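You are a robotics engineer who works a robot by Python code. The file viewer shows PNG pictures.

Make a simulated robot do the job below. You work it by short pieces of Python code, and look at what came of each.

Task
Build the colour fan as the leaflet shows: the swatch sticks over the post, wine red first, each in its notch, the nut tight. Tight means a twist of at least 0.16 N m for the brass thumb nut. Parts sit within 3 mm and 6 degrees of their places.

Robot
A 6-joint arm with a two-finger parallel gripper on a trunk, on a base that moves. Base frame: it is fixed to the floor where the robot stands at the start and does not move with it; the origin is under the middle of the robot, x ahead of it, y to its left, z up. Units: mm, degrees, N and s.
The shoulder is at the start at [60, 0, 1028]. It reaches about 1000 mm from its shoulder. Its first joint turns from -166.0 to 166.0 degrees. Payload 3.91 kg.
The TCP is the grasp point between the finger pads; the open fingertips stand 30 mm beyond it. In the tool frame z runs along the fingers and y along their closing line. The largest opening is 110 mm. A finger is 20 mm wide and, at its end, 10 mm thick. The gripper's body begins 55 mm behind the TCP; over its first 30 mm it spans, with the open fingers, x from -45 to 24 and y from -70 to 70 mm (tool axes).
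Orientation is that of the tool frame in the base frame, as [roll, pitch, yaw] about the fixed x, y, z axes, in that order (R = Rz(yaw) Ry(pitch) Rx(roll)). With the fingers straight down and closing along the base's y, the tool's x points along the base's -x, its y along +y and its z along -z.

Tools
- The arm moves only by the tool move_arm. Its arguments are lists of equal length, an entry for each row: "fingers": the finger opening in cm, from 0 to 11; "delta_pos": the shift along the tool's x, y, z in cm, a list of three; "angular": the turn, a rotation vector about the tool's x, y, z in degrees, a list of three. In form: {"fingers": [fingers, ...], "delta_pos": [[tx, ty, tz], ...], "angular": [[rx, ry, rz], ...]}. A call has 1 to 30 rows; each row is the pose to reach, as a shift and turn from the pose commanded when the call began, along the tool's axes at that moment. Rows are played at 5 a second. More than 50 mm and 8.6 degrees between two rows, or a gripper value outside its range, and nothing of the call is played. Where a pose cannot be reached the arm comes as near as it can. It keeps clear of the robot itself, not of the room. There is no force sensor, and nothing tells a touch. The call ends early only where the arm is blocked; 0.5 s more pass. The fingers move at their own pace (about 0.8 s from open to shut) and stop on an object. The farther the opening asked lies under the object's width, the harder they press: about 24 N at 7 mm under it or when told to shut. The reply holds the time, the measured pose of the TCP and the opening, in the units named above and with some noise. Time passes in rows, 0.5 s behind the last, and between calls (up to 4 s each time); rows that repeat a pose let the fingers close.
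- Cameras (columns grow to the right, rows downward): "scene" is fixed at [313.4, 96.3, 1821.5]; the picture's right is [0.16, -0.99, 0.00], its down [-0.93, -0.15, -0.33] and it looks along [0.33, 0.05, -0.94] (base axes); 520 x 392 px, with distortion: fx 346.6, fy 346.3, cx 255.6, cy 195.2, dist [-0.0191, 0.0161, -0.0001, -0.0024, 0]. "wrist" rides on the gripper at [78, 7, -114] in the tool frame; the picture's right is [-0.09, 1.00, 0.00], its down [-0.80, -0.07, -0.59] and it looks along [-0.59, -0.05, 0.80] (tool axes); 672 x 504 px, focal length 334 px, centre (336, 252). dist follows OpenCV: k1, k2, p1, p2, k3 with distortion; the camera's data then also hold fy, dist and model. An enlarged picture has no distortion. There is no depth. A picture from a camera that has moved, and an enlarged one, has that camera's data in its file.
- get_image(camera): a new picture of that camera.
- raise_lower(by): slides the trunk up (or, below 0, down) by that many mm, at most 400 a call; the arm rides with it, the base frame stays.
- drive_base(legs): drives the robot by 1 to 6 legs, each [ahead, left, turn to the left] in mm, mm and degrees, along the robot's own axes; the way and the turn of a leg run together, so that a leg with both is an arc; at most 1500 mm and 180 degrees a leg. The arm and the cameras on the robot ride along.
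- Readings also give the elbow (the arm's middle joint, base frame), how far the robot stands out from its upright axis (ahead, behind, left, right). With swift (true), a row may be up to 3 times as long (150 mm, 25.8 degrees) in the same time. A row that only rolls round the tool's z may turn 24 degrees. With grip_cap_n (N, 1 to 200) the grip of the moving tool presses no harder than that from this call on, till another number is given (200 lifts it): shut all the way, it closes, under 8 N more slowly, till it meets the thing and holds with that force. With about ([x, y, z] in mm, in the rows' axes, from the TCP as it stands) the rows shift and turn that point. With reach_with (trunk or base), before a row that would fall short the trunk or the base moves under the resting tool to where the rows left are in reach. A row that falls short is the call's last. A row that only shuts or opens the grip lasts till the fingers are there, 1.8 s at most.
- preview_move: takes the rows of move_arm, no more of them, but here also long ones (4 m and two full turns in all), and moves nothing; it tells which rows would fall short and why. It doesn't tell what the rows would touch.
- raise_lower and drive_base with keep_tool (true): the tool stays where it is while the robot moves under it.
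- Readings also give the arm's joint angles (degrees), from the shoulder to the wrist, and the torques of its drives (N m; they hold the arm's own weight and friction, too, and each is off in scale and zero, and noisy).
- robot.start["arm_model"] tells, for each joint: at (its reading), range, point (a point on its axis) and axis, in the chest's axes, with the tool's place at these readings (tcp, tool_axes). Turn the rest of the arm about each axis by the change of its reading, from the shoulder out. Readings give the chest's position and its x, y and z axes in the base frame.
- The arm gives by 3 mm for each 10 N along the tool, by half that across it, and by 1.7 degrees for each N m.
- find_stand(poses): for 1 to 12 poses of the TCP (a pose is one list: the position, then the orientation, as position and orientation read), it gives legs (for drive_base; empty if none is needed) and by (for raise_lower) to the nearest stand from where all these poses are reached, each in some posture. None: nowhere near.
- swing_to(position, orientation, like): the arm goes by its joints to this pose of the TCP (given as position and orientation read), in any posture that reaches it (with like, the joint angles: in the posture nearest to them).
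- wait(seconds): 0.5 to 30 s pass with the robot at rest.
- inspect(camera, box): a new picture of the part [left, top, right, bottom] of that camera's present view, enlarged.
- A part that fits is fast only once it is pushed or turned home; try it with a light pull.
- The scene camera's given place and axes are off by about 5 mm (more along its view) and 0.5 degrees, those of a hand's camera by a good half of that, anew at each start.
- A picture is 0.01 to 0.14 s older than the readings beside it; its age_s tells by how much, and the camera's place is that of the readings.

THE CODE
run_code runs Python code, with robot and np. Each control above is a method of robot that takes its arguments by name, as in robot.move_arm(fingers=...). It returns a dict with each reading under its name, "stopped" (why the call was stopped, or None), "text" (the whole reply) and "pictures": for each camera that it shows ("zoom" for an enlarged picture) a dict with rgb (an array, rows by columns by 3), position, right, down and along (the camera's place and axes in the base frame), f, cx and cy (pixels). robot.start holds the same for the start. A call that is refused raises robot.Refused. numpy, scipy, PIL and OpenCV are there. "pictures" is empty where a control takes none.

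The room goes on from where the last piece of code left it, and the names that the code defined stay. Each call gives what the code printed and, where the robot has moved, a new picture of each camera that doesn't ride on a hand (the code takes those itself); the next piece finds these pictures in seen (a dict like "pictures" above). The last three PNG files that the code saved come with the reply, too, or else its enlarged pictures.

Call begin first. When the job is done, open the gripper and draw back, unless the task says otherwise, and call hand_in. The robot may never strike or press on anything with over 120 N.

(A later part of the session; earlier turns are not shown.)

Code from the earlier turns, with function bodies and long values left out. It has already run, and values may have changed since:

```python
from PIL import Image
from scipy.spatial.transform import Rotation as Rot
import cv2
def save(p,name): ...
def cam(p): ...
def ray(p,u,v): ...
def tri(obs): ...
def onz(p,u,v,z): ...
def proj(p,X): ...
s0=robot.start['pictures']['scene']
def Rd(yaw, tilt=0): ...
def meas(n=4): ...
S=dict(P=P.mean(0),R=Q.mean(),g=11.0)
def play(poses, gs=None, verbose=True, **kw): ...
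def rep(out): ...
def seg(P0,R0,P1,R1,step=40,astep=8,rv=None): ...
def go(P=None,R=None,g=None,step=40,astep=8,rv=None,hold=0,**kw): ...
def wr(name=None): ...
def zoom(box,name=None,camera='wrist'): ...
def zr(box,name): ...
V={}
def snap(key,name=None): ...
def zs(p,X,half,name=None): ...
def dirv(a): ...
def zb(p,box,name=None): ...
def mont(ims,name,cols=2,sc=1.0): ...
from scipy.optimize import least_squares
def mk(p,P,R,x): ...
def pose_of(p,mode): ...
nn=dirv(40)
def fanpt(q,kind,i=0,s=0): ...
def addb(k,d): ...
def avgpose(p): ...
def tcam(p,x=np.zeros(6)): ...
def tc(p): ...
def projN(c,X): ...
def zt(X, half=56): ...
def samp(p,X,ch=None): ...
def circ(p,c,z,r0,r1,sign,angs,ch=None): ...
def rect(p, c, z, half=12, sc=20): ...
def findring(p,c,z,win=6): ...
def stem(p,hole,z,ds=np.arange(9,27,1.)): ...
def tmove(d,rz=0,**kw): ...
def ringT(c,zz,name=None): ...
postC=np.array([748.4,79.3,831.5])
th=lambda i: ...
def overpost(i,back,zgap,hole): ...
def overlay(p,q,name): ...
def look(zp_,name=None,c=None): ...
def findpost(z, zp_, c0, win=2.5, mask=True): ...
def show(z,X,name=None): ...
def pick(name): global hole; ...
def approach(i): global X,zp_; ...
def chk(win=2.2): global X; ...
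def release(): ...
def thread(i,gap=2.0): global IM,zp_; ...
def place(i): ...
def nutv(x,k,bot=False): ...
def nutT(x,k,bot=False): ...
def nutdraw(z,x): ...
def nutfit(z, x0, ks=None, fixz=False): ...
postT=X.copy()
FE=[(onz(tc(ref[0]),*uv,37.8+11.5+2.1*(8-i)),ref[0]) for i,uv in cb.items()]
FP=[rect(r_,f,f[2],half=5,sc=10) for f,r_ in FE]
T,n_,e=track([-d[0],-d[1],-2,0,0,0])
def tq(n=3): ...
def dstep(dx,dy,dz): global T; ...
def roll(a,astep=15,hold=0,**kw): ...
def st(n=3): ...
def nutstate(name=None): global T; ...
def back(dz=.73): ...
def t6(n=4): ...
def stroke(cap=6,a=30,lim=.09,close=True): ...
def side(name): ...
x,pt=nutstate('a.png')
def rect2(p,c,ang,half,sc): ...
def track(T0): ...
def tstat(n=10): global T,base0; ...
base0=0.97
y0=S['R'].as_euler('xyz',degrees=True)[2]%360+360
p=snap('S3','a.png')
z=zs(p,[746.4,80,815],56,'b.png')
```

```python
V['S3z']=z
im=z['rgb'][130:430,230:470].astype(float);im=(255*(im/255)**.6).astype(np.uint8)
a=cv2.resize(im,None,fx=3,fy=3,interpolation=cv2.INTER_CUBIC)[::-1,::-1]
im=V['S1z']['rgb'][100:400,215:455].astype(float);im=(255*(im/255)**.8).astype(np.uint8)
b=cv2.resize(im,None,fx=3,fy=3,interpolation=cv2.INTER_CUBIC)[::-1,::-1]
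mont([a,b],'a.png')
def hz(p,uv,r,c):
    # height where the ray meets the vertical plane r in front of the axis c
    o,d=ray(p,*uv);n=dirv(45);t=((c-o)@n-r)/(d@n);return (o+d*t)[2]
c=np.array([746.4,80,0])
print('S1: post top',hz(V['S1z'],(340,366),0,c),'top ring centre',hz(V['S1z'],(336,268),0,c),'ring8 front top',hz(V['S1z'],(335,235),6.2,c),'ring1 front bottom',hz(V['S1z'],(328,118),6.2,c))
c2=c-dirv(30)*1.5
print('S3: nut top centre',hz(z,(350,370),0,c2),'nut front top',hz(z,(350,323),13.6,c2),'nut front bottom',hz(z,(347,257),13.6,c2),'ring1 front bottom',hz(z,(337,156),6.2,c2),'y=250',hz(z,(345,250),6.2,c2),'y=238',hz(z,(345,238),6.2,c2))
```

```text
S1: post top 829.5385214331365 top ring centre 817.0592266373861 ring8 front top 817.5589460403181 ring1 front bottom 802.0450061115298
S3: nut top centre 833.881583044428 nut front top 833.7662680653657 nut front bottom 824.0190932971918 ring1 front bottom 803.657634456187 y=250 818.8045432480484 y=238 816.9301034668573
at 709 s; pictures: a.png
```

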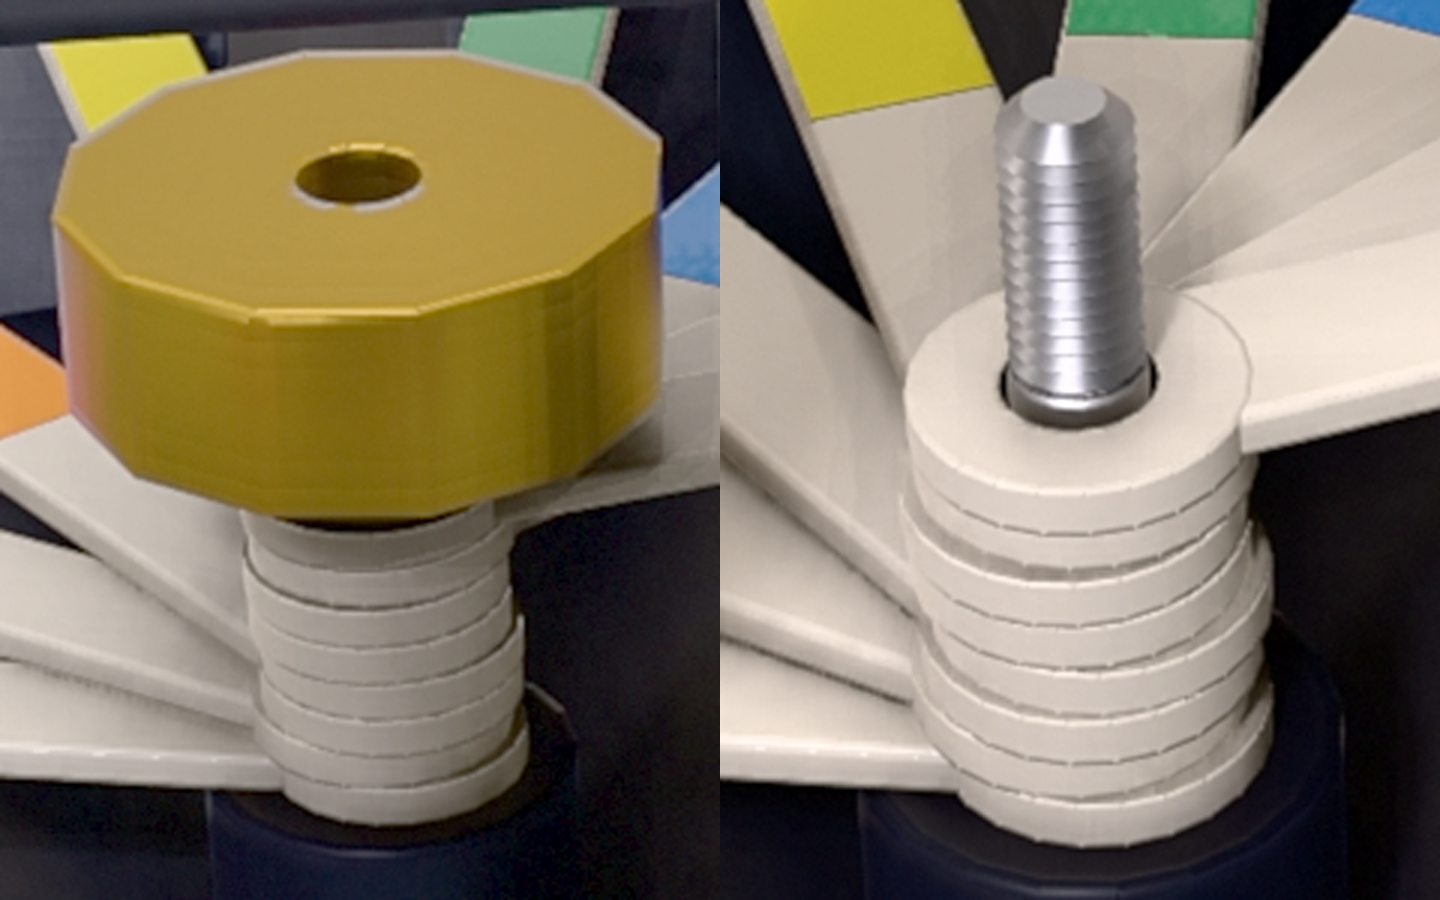

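```python
def prev(ps):
    Ri=S['R'].inv()
    return robot.preview_move(fingers=[S['g']]*len(ps),delta_pos=[[float(v) for v in Ri.apply(p-S['P'])/10] for p,_ in ps],angular=[[float(v) for v in (Ri*R).as_rotvec(degrees=True)] for _,R in ps])['text']
for az in (70,80,90):
    P1=np.r_[postC[:2],880]-dirv(az)*175;P2=P1-[0,0,30]
    ps=seg(S['P'],S['R'],P1,Rd(az+180,-22))+seg(P1,Rd(az+180,-22),P2,Rd(az+180,-41))
    print(az,P2,P2@nn,prev(ps))
```

```text
70 [688.55 -85.15 850.  ] 472.7262730161089 every row is in reach
80 [718.01 -93.04 850.  ] 490.2229411325645 every row is in reach
90 [748.4 -95.7 850. ] 511.7928869832414 every row is in reach
at 709 s; pictures: scene
```

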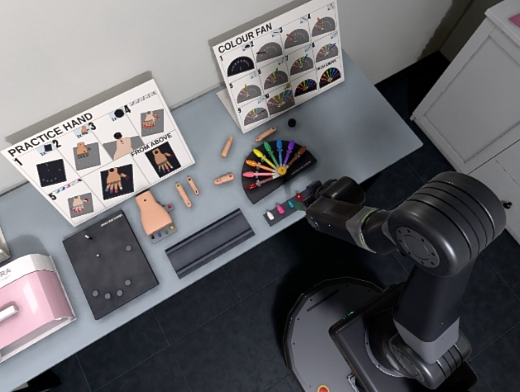

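```python
az=75;P1=np.r_[postC[:2],890]-dirv(az)*175;P2=P1-[0,0,40]
Pb,Rb=S['P'].copy(),S['R']
go(P1,Rd(az+180,-22),step=15,astep=3);go(P2,Rd(az+180,-41),step=10,astep=3)
p=snap('S4','a.png');z=zs(p,[745,79,818],56)
im=z['rgb'][130:380,190:490].astype(float);im=(255*(im/255)**.6).astype(np.uint8)
Image.fromarray(cv2.resize(im,None,fx=3,fy=3,interpolation=cv2.INTER_CUBIC)[::-1,::-1]).save('b.png')
```

```text
t 711.7 pos [699.8, -90.7, 891.3] err [-3.31 -0.96  1.3 ] rerr [-0.14  0.23 -0.13] w 70.4 j [15.7, 35.7, 0.0, 102.1, 32.9, 32.3, -76.9]
t 713.5 pos [700.7, -92.1, 852.0] err [-2.41 -2.36  2.  ] rerr [-0.02 -0.07 -0.07] w 70.4 j [28.6, 44.3, 0.0, 102.8, 74.5, 37.5, -127.3]
at 714 s; pictures: scene, a.png, b.png
```

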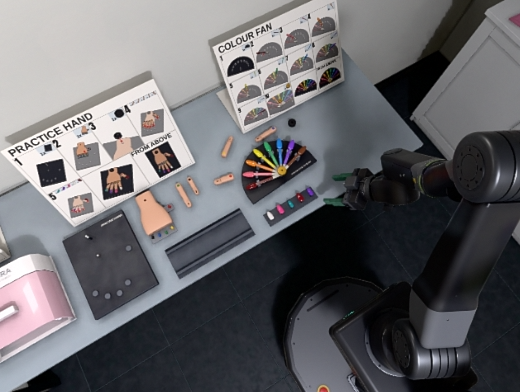

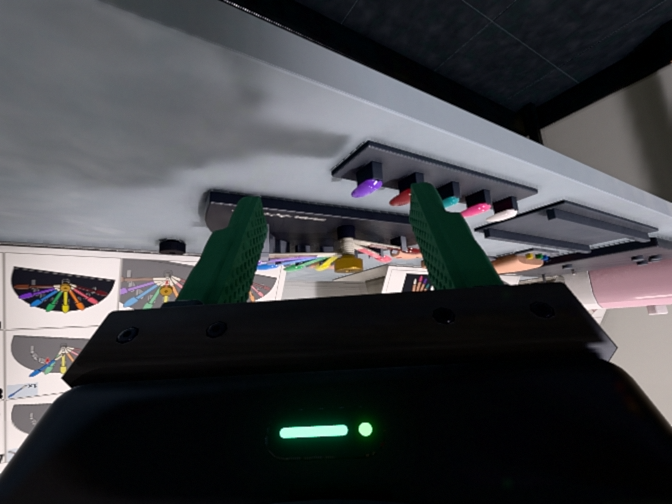

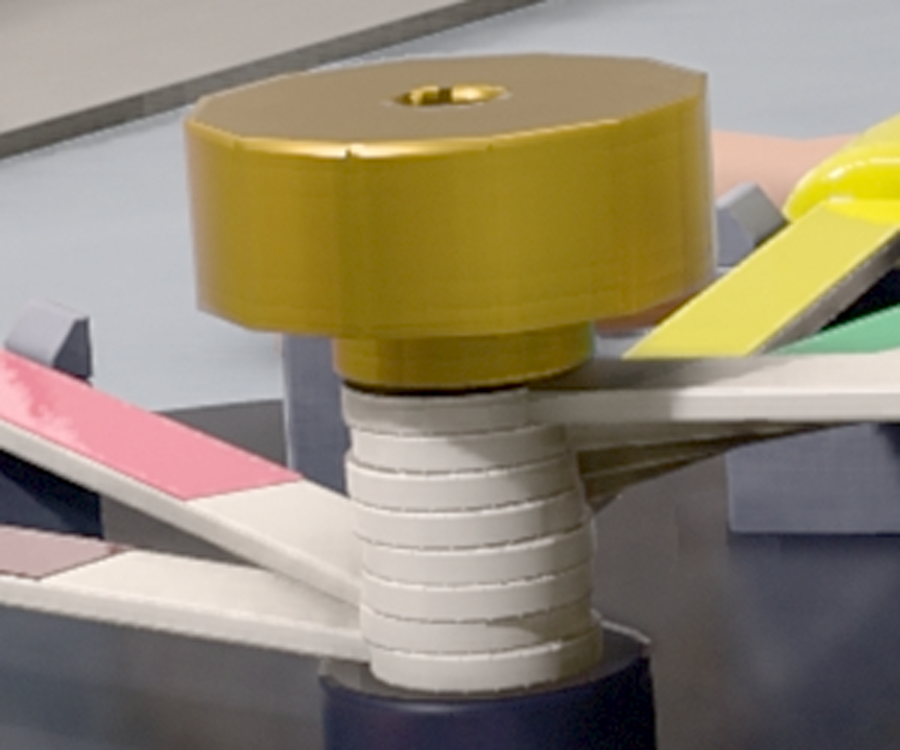

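```python
go(P1,Rd(az+180,-22),step=10,astep=3);go(Pb+[0,0,40],Rb,step=15,astep=3)
go(np.r_[postC[:2],950]-dirv(45)*40,Rd(225),g=11.0);go(np.r_[postC[:2],930]+dirv(45)*75,Rd(225))
p=snap('final');z=zoom([130,0,530,260]);Image.fromarray(z['rgb'][::-1,::-1]).save('a.png')
go([S['P'][0],S['P'][1],1020]);go([660,-190,1080],Rd(220))
zoom([150,100,360,290],'b.png','scene')
s2=robot.get_image(camera='scene')['pictures']['scene']
mont([s0,s2],'c.png')
```

```text
t 715.8 pos [699.9, -90.1, 891.7] err [-3.21 -0.36  1.7 ] rerr [ 0.07 -0.12  0.16] w 70.4 j [15.7, 35.6, 0.0, 102.1, 33.0, 32.1, -77.5]
t 718.6 pos [653.6, -11.4, 917.0] err [-2.88  1.22  2.  ] rerr [-0.14  0.01 -0.04] w 70.4 j [-5.6, 30.7, 0.0, 111.8, -1.2, 15.6, 1.9]
t 719.7 pos [714.5, 50.2, 949.1] err [-5.62 -0.82 -0.9 ] rerr [-0.07 -0.07  0.  ] w 110.2 j [-5.5, 40.4, 0.0, 81.3, -0.1, 58.2, 0.7]
t 720.9 pos [799.2, 131.1, 929.9] err [-2.23 -1.23 -0.1 ] rerr [-0.14 -0.    0.  ] w 110.2 j [-5.3, 54.6, 0.0, 57.4, 0.0, 68.0, 0.5]
t 722.4 pos [799.3, 132.8, 1018.6] err [-2.13  0.47 -1.4 ] rerr [-0.07 -0.07  0.  ] w 110.2 j [-5.2, 49.5, 0.0, 51.9, 0.0, 78.5, 0.4]
t 725.3 pos [658.8, -189.9, 1078.9] err [-1.2  0.1 -1.1] rerr [-0.32  0.38  0.2 ] w 110.2 j [16.1, 12.2, 0.0, 98.5, -0.2, 69.7, -16.2]
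at 725 s; pictures: scene, a.png, b.png, c.png
```

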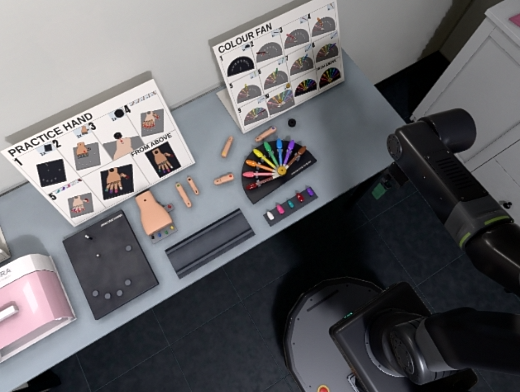

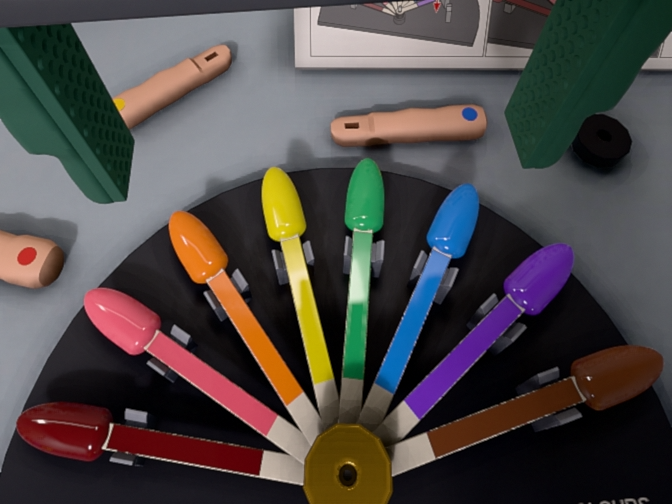

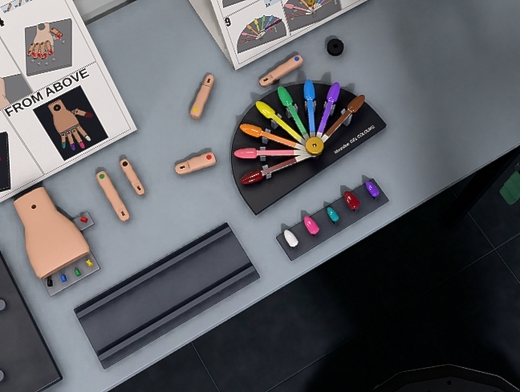

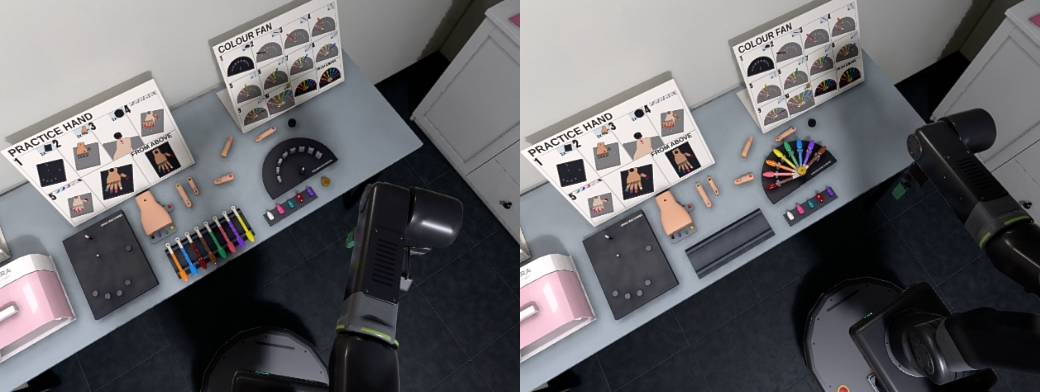

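Request:
hand_in()

```text
Handed in.
```

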